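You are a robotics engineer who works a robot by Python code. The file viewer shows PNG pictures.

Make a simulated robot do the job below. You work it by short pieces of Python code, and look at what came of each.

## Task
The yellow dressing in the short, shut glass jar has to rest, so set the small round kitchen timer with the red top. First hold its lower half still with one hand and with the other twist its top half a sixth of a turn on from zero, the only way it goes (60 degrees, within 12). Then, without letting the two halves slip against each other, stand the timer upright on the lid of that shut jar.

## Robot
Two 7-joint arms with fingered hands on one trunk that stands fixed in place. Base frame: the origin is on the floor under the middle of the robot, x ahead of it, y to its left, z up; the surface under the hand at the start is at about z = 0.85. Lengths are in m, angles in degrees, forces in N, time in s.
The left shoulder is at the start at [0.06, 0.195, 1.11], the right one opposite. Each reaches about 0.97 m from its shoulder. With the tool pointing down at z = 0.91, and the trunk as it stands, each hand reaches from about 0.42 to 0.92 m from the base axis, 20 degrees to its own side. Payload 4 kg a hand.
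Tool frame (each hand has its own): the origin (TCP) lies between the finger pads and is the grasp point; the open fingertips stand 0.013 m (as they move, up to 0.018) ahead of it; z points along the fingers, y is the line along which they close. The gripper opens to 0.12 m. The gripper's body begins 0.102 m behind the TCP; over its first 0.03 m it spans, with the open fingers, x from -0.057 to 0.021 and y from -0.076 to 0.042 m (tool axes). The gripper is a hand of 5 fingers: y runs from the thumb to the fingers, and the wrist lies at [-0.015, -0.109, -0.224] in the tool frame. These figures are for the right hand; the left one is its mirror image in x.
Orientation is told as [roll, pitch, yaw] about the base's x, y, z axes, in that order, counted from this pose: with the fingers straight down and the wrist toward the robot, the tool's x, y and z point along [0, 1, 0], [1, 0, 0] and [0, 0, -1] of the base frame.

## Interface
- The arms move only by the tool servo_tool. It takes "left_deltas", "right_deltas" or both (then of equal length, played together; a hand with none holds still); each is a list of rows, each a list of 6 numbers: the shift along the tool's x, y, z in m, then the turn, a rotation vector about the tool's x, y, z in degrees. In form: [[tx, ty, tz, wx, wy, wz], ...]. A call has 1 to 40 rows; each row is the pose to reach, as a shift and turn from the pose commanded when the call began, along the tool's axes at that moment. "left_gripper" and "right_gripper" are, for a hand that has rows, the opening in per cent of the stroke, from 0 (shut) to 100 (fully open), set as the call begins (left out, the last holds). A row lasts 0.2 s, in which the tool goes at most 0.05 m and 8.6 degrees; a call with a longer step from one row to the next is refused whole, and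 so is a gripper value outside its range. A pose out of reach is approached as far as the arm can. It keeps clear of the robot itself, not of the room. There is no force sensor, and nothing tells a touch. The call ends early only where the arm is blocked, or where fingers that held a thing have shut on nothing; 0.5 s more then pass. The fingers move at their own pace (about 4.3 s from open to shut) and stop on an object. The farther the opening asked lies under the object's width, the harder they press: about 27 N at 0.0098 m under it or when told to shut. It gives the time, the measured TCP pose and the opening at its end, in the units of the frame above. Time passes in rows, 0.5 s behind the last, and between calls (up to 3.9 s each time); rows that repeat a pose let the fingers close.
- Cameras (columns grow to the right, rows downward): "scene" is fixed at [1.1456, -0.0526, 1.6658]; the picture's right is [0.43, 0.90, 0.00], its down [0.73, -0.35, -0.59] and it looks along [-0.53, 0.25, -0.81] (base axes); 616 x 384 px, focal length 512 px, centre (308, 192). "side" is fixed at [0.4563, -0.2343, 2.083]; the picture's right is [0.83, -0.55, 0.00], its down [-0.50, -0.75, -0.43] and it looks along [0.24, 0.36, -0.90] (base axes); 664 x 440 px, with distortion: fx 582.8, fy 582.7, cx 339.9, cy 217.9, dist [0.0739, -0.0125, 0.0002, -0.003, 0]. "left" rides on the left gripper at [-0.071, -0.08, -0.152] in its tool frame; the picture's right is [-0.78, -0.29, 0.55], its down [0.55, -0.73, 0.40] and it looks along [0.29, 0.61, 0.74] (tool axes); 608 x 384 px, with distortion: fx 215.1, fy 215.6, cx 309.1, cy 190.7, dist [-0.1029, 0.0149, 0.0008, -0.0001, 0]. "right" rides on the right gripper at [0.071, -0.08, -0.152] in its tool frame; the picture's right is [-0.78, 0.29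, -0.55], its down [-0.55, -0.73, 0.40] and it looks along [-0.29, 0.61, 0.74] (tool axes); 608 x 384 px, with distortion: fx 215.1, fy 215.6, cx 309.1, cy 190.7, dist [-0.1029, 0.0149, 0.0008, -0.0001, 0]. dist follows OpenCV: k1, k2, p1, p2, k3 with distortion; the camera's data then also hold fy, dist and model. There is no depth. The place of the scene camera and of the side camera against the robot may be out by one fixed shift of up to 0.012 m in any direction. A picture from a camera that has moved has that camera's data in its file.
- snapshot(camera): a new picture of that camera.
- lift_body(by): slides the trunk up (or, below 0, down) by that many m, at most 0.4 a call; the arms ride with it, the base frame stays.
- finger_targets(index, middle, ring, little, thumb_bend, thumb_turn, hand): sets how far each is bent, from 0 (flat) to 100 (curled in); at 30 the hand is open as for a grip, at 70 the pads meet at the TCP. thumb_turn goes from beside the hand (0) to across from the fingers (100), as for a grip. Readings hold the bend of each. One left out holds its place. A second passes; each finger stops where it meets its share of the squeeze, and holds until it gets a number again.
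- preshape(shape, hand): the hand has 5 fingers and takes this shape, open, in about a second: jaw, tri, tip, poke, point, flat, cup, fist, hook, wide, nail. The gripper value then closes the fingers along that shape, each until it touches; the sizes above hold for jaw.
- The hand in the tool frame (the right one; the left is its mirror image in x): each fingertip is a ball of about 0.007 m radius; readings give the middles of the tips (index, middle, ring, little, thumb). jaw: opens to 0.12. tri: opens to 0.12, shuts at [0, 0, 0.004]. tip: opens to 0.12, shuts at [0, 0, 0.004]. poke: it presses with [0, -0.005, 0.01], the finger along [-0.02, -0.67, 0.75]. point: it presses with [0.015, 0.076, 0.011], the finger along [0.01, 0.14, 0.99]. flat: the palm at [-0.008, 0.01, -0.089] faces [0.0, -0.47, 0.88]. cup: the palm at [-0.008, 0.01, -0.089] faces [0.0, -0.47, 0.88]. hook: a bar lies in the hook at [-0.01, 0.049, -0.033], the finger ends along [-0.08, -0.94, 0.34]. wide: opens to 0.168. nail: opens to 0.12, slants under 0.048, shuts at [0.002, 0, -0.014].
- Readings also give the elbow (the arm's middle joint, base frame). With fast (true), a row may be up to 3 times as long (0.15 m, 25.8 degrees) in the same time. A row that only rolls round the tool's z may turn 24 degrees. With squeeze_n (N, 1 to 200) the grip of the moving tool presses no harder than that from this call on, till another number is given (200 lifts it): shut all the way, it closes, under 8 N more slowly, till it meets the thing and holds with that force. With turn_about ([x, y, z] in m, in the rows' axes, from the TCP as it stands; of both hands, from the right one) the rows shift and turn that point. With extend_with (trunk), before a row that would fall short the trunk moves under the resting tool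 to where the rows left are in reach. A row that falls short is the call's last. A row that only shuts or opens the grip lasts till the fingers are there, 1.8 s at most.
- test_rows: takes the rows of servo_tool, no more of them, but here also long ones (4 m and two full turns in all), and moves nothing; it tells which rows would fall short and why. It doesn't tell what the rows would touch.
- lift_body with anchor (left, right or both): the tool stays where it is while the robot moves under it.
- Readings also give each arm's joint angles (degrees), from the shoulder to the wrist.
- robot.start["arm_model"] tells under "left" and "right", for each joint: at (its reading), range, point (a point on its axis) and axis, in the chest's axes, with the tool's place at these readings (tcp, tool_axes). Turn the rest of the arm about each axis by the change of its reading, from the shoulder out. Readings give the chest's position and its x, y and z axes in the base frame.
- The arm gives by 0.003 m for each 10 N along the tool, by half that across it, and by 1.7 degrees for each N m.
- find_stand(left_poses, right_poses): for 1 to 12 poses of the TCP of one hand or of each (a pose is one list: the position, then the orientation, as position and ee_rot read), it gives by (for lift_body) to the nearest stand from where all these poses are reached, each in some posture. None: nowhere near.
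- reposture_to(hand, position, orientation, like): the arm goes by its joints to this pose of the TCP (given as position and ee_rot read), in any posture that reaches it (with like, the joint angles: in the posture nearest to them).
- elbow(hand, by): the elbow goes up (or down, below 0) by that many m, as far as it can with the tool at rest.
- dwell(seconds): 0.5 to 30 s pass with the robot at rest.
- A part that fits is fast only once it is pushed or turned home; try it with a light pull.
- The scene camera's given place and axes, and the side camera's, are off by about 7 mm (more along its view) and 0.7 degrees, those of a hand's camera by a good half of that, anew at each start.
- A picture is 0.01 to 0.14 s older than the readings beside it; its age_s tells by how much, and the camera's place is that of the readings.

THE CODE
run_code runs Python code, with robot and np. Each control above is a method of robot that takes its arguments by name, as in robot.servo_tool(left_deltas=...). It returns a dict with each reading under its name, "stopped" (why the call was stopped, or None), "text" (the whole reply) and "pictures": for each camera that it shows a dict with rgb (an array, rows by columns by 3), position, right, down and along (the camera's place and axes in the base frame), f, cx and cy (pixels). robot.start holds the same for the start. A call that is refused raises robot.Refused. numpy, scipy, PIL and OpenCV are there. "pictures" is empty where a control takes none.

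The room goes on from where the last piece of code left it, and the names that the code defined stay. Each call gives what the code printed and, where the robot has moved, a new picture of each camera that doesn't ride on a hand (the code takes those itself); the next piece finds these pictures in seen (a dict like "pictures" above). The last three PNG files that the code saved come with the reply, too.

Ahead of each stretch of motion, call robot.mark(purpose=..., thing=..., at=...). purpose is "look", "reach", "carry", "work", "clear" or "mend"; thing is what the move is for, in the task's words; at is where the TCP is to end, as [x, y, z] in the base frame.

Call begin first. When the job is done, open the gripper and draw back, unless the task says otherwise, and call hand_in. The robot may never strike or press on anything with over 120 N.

Request:
begin()

```text
The code runs in /workdir/runs/start0.
t: 0.0
left_position: [0.5864, 0.3158, 1.1393]
left_ee_rot: [0.0, 0.1, 0.0]
left_width: 0.1196
left_shape: jaw
left_bend: [30.0, 30.0, 30.0, 30.0, 30.0, 97.0]
left_fingertips: [[-0.006, 0.0674, 0.0053], [0.0111, 0.0668, 0.005], [0.0275, 0.0679, 0.0003], [0.0429, 0.0684, -0.0175], [0.0, -0.0667, 0.0022]]
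left_joint angles: [-2.3, 3.4, -0.3, 108.1, -31.5, 34.3, 16.1]
left_elbow: [0.1162, 0.3119, 1.4386]
right_position: [0.6471, -0.1867, 1.1467]
right_ee_rot: [-0.1, 0.1, 0.0]
right_width: 0.12
right_shape: jaw
right_bend: [30.0, 30.0, 30.0, 30.0, 30.0, 97.0]
right_fingertips: [[0.0062, 0.0673, 0.0058], [-0.0109, 0.0675, 0.0051], [-0.0276, 0.0677, -0.0003], [-0.0428, 0.0692, -0.0188], [-0.0008, -0.0665, 0.0014]]
right_joint angles: [-16.0, 15.1, -0.7, 101.0, -43.0, 38.1, 37.2]
right_elbow: [0.1829, -0.2778, 1.4326]
trunk travel left (down, up): [-0.532, 0.058]
chest position: [0.0024, 0.0002, 1.1099]
chest axes: [[1.0, -0.0002, -0.0017], [0.0002, 1.0, -0.0003], [0.0017, 0.0003, 1.0]]
at 0 s; pictures: scene, side
```

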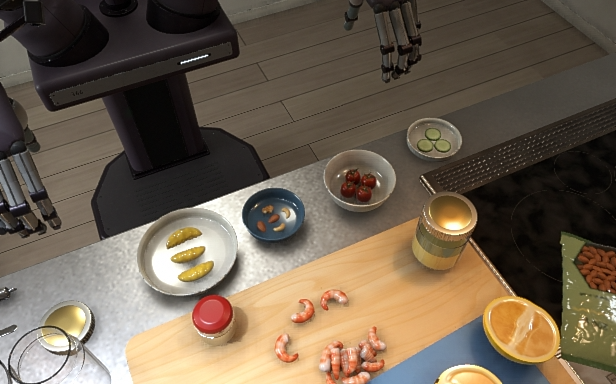

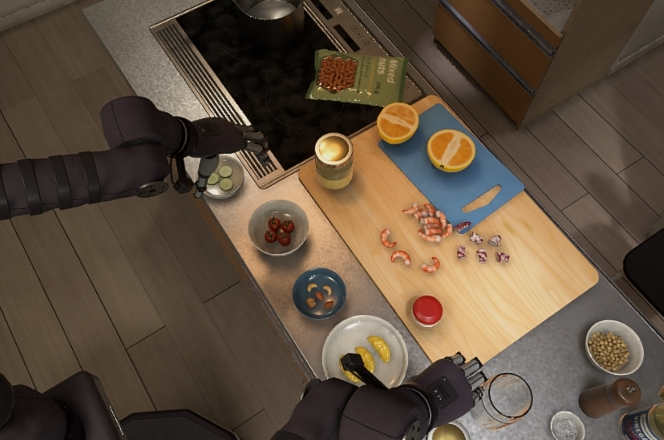

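```python
import cv2, json
from PIL import Image
print({k:(v if k not in('pictures','text') else None) for k,v in robot.start.items()})
P={}
for c in ['scene','side','left','right']:
    r=robot.snapshot(camera=c)
    P[c]=r['pictures'][c]
    print(c,{k:v for k,v in P[c].items() if k!='rgb'})
    Image.fromarray(P[c]['rgb']).save(f'{c}0.png')
def crop(p,box,s,name):
    im=Image.fromarray(p['rgb']).crop(box); im=im.resize((im.width*s,im.height*s),Image.BICUBIC); im.save(name); return im
a=Image.fromarray(P['left']['rgb']).resize((1216,768),Image.BICUBIC);a.save('l.png')
a=Image.fromarray(P['right']['rgb']).resize((1216,768),Image.BICUBIC);a.save('r.png')
crop(P['scene'],(170,275,260,365),10,'t.png')
```

```text
{'stopped': None, 'text': None, 't': 0.0, 'left_position': [0.5864, 0.3158, 1.1393], 'left_ee_rot': [0.0, 0.1, 0.0], 'left_width': 0.1196, 'left_shape': 'jaw', 'left_bend': [30.0, 30.0, 30.0, 30.0, 30.0, 97.0], 'left_fingertips': [[-0.006, 0.0674, 0.0053], [0.0111, 0.0668, 0.005], [0.0275, 0.0679, 0.0003], [0.0429, 0.0684, -0.0175], [0.0, -0.0667, 0.0022]], 'left_joint angles': [-2.3, 3.4, -0.3, 108.1, -31.5, 34.3, 16.1], 'left_elbow': [0.1162, 0.3119, 1.4386], 'right_position': [0.6471, -0.1867, 1.1467], 'right_ee_rot': [-0.1, 0.1, 0.0], 'right_width': 0.12, 'right_shape': 'jaw', 'right_bend': [30.0, 30.0, 30.0, 30.0, 30.0, 97.0], 'right_fingertips': [[0.0062, 0.0673, 0.0058], [-0.0109, 0.0675, 0.0051], [-0.0276, 0.0677, -0.0003], [-0.0428, 0.0692, -0.0188], [-0.0008, -0.0665, 0.0014]], 'right_joint angles': [-16.0, 15.1, -0.7, 101.0, -43.0, 38.1, 37.2], 'right_elbow': [0.1829, -0.2778, 1.4326], 'trunk travel left (down, up)': [-0.532, 0.058], 'chest position': [0.0024, 0.0002, 1.1099], 'chest axes': [[1.0, -0.0002, -0.0017], [0.0002, 1.0, -0.0003], [0.0017, 0.0003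, 1.0]], 'pictures': None, 'arm_model': {'left': {'at': [-2.31, 3.42, -0.3, 108.11, -31.5, 34.27, 16.09], 'range': [[-129.0, 129.0], [-84.0, 118.0], [-147.0, 147.0], [2.0, 147.0], [-164.0, 164.0], [-115.0, 115.0], [-172.0, 172.0]], 'point': [[0.0584, 0.1374, -0.1557], [0.0581, 0.1943, 0.0004], [0.0642, 0.2302, 0.0997], [0.1161, 0.312, 0.3296], [0.2351, 0.3059, 0.3251], [0.4732, 0.3306, 0.2561], [0.5155, 0.3306, 0.2003]], 'axis': [[-0.0016, 0.3426, 0.9395], [0.0408, 0.9387, -0.3423], [-0.058, -0.3398, -0.9387], [0.0356, 0.939, -0.3421], [-0.9302, 0.1563, 0.3321], [0.2212, 0.9607, 0.1676], [-0.6038, 0.0, 0.7972]], 'slides': [False, False, False, False, False, False, False], 'tcp': [0.5824, 0.3156, 0.0327], 'tool_axes': [[0.0003, 1.0, 0.0003], [1.0, -0.0003, 0.0025], [0.0025, 0.0003, -1.0]]}, 'right': {'at': [-15.96, 15.08, -0.67, 101.01, -43.03, 38.08, 37.16], 'range': [[-129.0, 129.0], [-84.0, 118.0], [-147.0, 147.0], [2.0, 147.0], [-164.0, 164.0], [-115.0, 115.0], [-172.0, 172.0]], 'point': [[0.0584, -0.1379, -0.1558], [0.0581, -0.1949, 0.0003], [0.0844, -0.2229, 0.0988], [0.1808, -0.2756, 0.3228], [0.2948, -0.2409, 0.3187], [0.5346, -0.203, 0.2628], [0.5769, -0.203, 0.207]], 'axis': [[0.0016, 0.3432, -0.9393], [-0.2756, 0.9031, 0.3295], [0.2486, -0.2641, 0.9319], [-0.2647, 0.907, 0.3277], [0.8672, 0.3725, -0.3307], [-0.4814, 0.7971, -0.3645], [0.6038, 0.0001, -0.7972]], 'slides': [False, False, False, False, False, False, False], 'tcp': [0.6438, -0.188, 0.0394], 'tool_axes': [[0.0001, 1.0, 0.0003], [1.0, -0.0001, 0.0025], [0.0025, 0.0003, -1.0]]}}}
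scene {'position': array([ 1.1456, -0.0526,  1.6658]), 'right': array([0.4282, 0.9037, 0.    ]), 'down': array([ 0.732 , -0.3469, -0.5864]), 'along': array([-0.5299,  0.2511, -0.81  ]), 'f': 511.8, 'cx': 308.0, 'cy': 192.0, 'age_s': 0.016}
side {'position': array([ 0.4563, -0.2343,  2.083 ]), 'right': array([ 0.8325, -0.5541,  0.    ]), 'down': array([-0.501 , -0.7527, -0.4272]), 'along': array([ 0.2367,  0.3556, -0.9042]), 'f': 582.8, 'cx': 339.9, 'cy': 217.9, 'fy': 582.7, 'dist': array([ 0.0739, -0.0125,  0.0002, -0.003 ,  0.    ]), 'model': 'radial', 'age_s': 0.036}
left {'position': array([0.5072, 0.2453, 1.2922]), 'right': array([-0.292 , -0.7843, -0.5474]), 'down': array([-0.7349,  0.5503, -0.3964]), 'along': array([ 0.6121,  0.2866, -0.737 ]), 'f': 215.1, 'cx': 309.1, 'cy': 190.7, 'fy': 215.6, 'dist': array([-1.029e-01,  1.490e-02,  8.000e-04, -1.000e-04,  0.000e+00]), 'model': 'radial', 'age_s': 0.032}
right {'position': array([ 0.567 , -0.1179,  1.2989]), 'right': array([ 0.291 , -0.7846,  0.5475]), 'down': array([-0.7354, -0.5494, -0.3966]), 'along': array([ 0.612 , -0.2872, -0.7369]), 'f': 215.1, 'cx': 309.1, 'cy': 190.7, 'fy': 215.6, 'dist': array([-1.029e-01,  1.490e-02,  8.000e-04, -1.000e-04,  0.000e+00]), 'model': 'radial', 'age_s': 0.046}
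at 0 s; pictures: l.png, r.png, t.png
```

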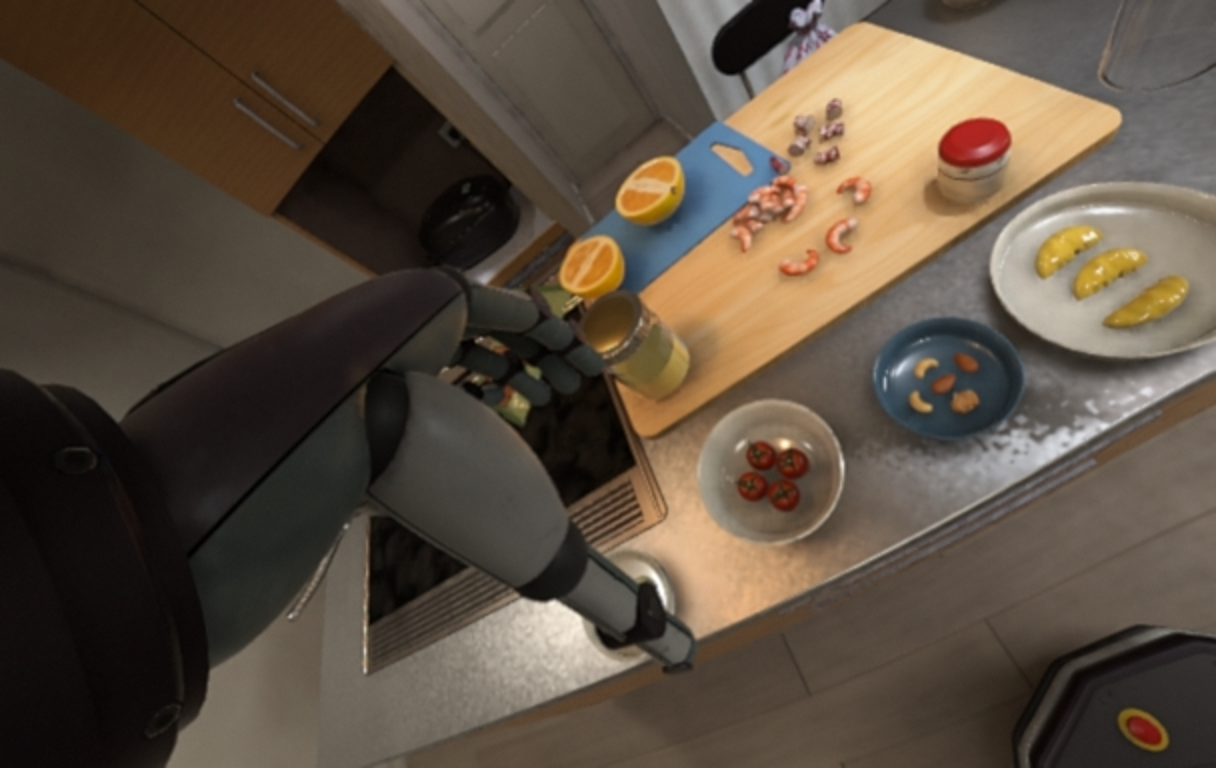

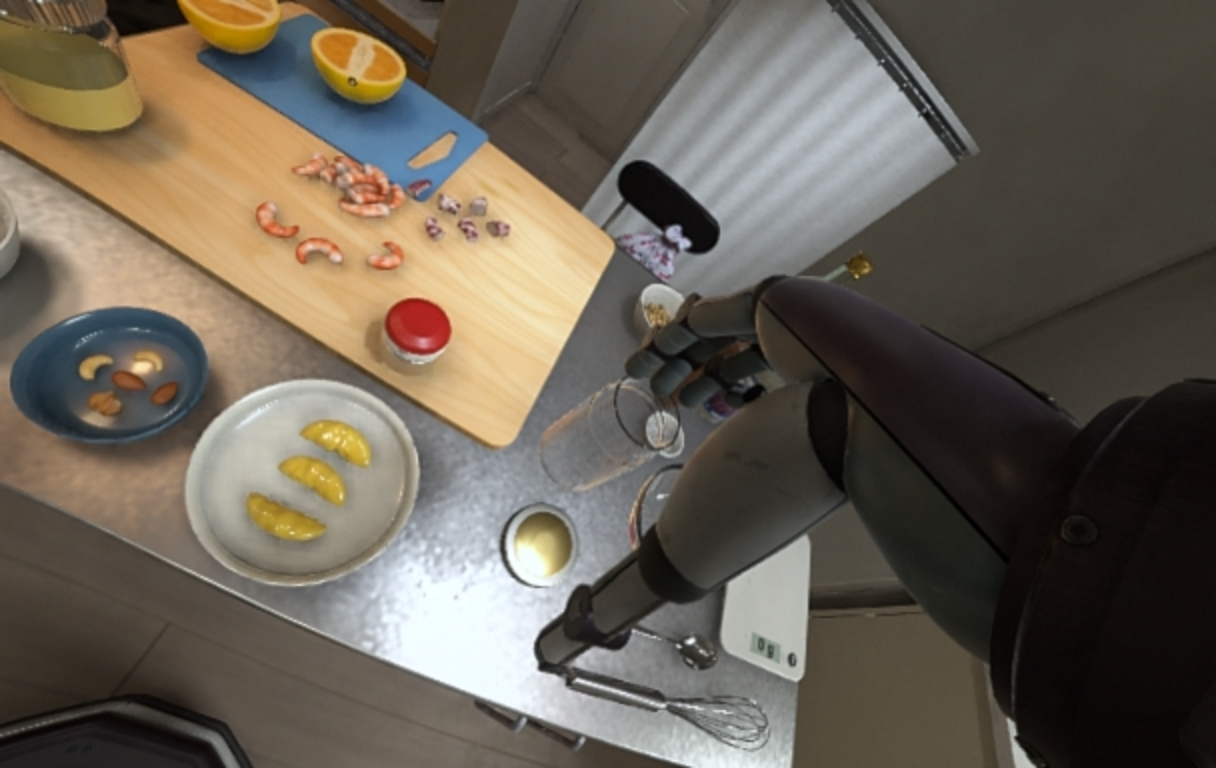

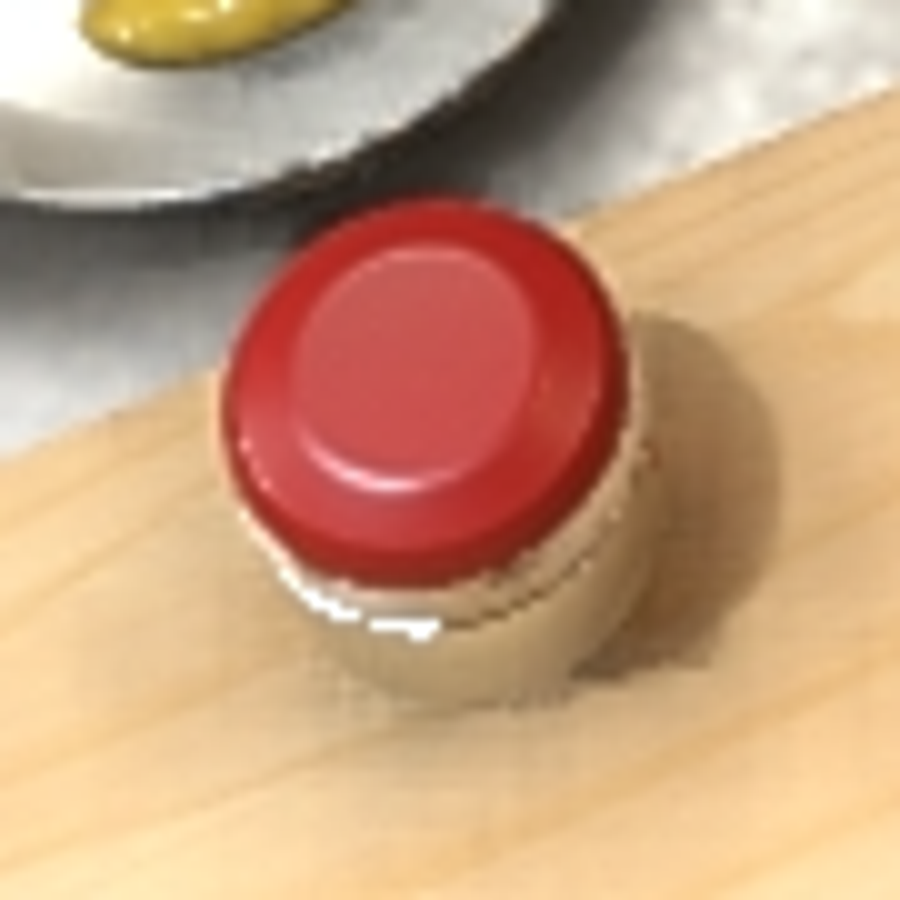

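```python
def tile(ims,name):
    W=sum(i.width for i in ims);H=max(i.height for i in ims)
    o=Image.new('RGB',(W,H));x=0
    for i in ims:o.paste(i,(x,0));x+=i.width
    o.save(name)
tile([crop(P['left'],(460,50,520,110),10,'x.png'),crop(P['right'],(180,135,240,195),10,'x.png'),crop(P['side'],(398,282,458,342),10,'x.png')],'t3.png')
tile([crop(P['scene'],(400,180,500,280),7,'x.png'),crop(P['side'],(295,120,375,200),8,'x.png')],'j1.png')
tile([crop(P['left'],(280,135,355,210),9,'x.png'),crop(P['right'],(0,0,90,90),7,'x.png')],'j2.png')
import os; os.remove('x.png')
```

```text
at 0 s; pictures: t3.png, j1.png, j2.png
```

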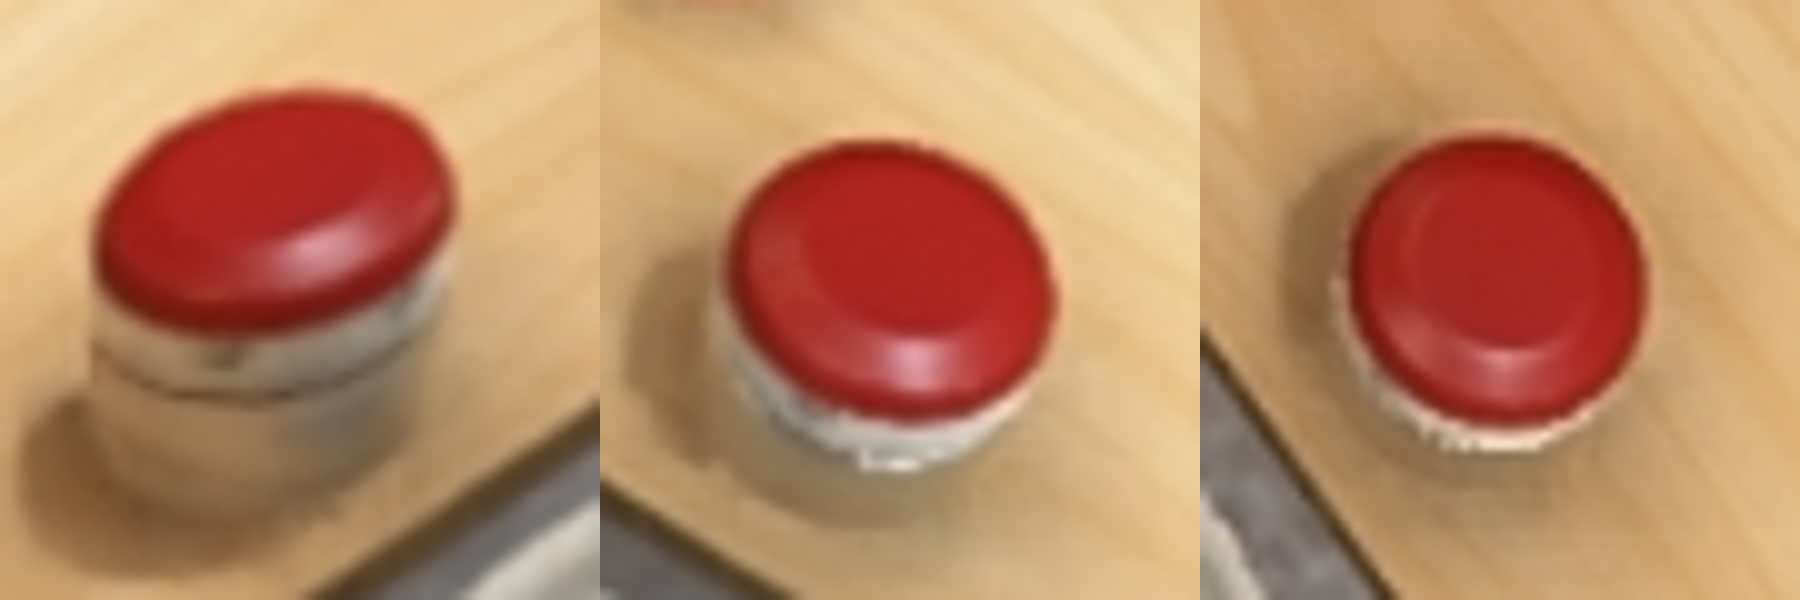

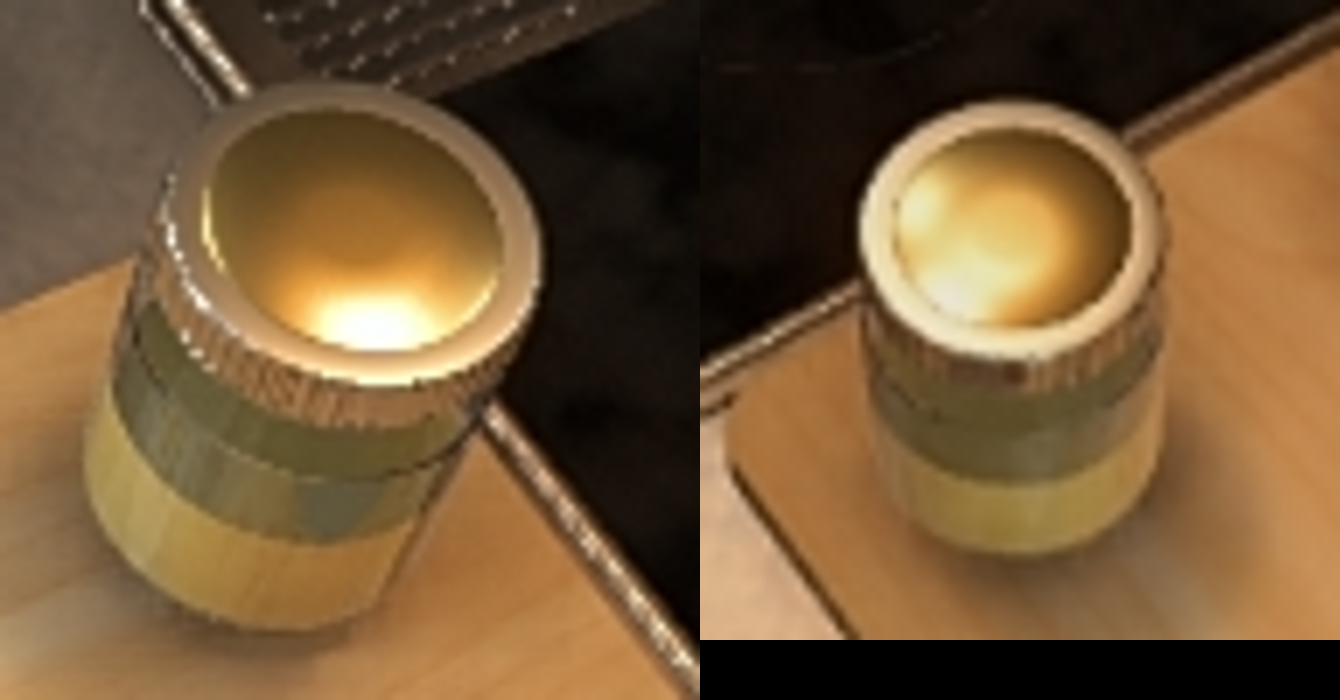

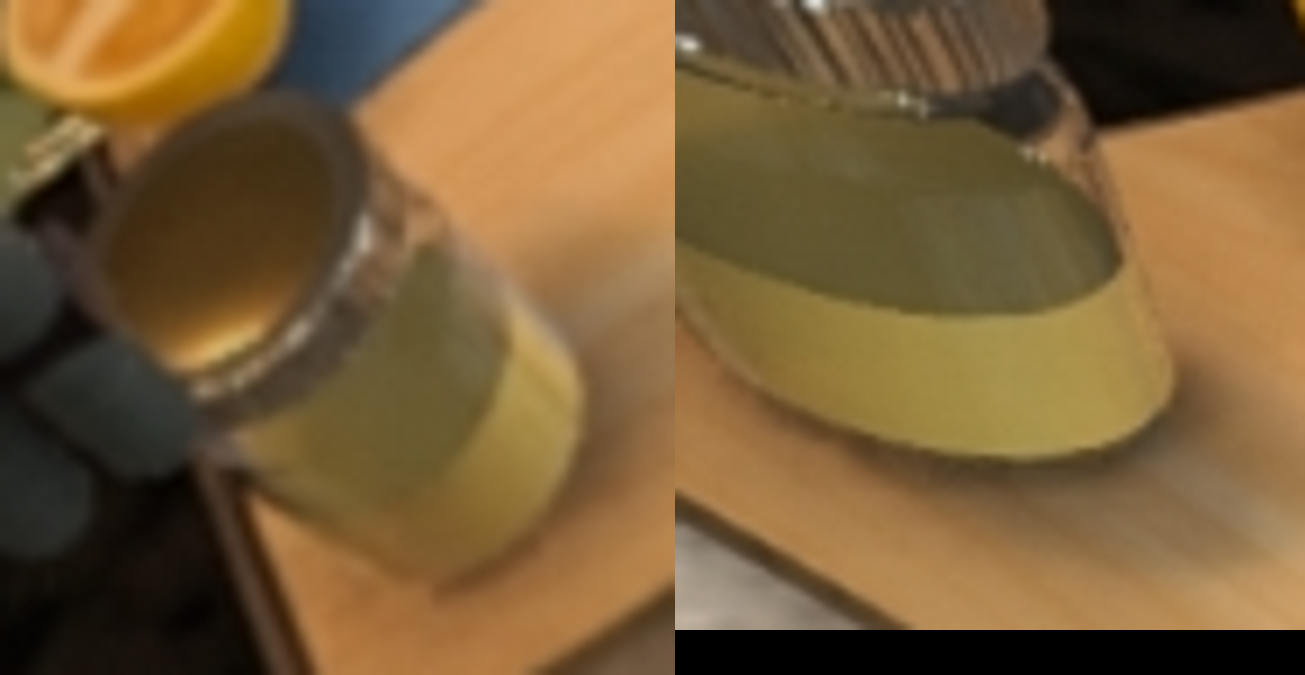

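```python
from scipy.spatial.transform import Rotation as Rot
from scipy.optimize import least_squares
def Kd(p):
    return np.array([[p['f'],0,p['cx']],[0,p.get('fy',p['f']),p['cy']],[0,0,1.]]), np.array(p.get('dist',np.zeros(5)),float)
def Rc(p):
    M=np.array([p['right'],p['down'],p['along']],float); u,s,v=np.linalg.svd(M); return u@v
def proj(p,X):
    X=np.atleast_2d(np.array(X,float)); K,d=Kd(p)
    Y=(X-p['position'])@Rc(p).T
    x=Y[:,0]/Y[:,2];y=Y[:,1]/Y[:,2];r2=x*x+y*y
    k=1+d[0]*r2+d[1]*r2**2+d[4]*r2**3
    xd=x*k+2*d[2]*x*y+d[3]*(r2+2*x*x); yd=y*k+d[2]*(r2+2*y*y)+2*d[3]*x*y
    return np.c_[K[0,0]*xd+K[0,2],K[1,1]*yd+K[1,2]]
def ray(p,uv):
    K,d=Kd(p)
    n=cv2.undistortPointsIter(np.array([[uv]],float),K,d,None,None,(cv2.TERM_CRITERIA_COUNT|cv2.TERM_CRITERIA_EPS,100,1e-9))[0,0]
    v=Rc(p).T@np.array([n[0],n[1],1]); return v/np.linalg.norm(v)
def onz(p,uv,z):
    v=ray(p,uv); return p['position']+v*(z-p['position'][2])/v[2]
def tri(obs):
    A=np.zeros((3,3));b=np.zeros(3)
    for p,uv in obs:
        v=ray(p,uv);M=np.eye(3)-np.outer(v,v);A+=M;b+=M@p['position']
    X=np.linalg.solve(A,b)
    return X,[np.round(proj(p,X)[0]-uv,1) for p,uv in obs]
np.set_printoptions(precision=4,suppress=True,linewidth=160)
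print(tri([(P['scene'],(212.5,314)),(P['side'],(427.8,310)),(P['left'],(487.7,71)),(P['right'],(209,163))]))
print(tri([(P['scene'],(450.5,213.3)),(P['side'],(334,148.7)),(P['left'],(305.5,161.5))]))
for c in P:
    Image.fromarray(P[c]['rgb']).resize((P[c]['rgb'].shape[1]*3,P[c]['rgb'].shape[0]*3),Image.BICUBIC).save(f'{c}_3.png')
```

```text
(array([ 0.801 , -0.051 ,  0.9152]), [array([ 0.9, -0.8]), array([ 2.1, -0.6]), array([3. , 1.5]), array([-0.2, -1.5])])
(array([0.8319, 0.3477, 0.9824]), [array([-0.6, -1.2]), array([ 1.5, -1.3]), array([1. , 1.1])])
at 0 s; pictures: side_3.png, left_3.png, right_3.png
```

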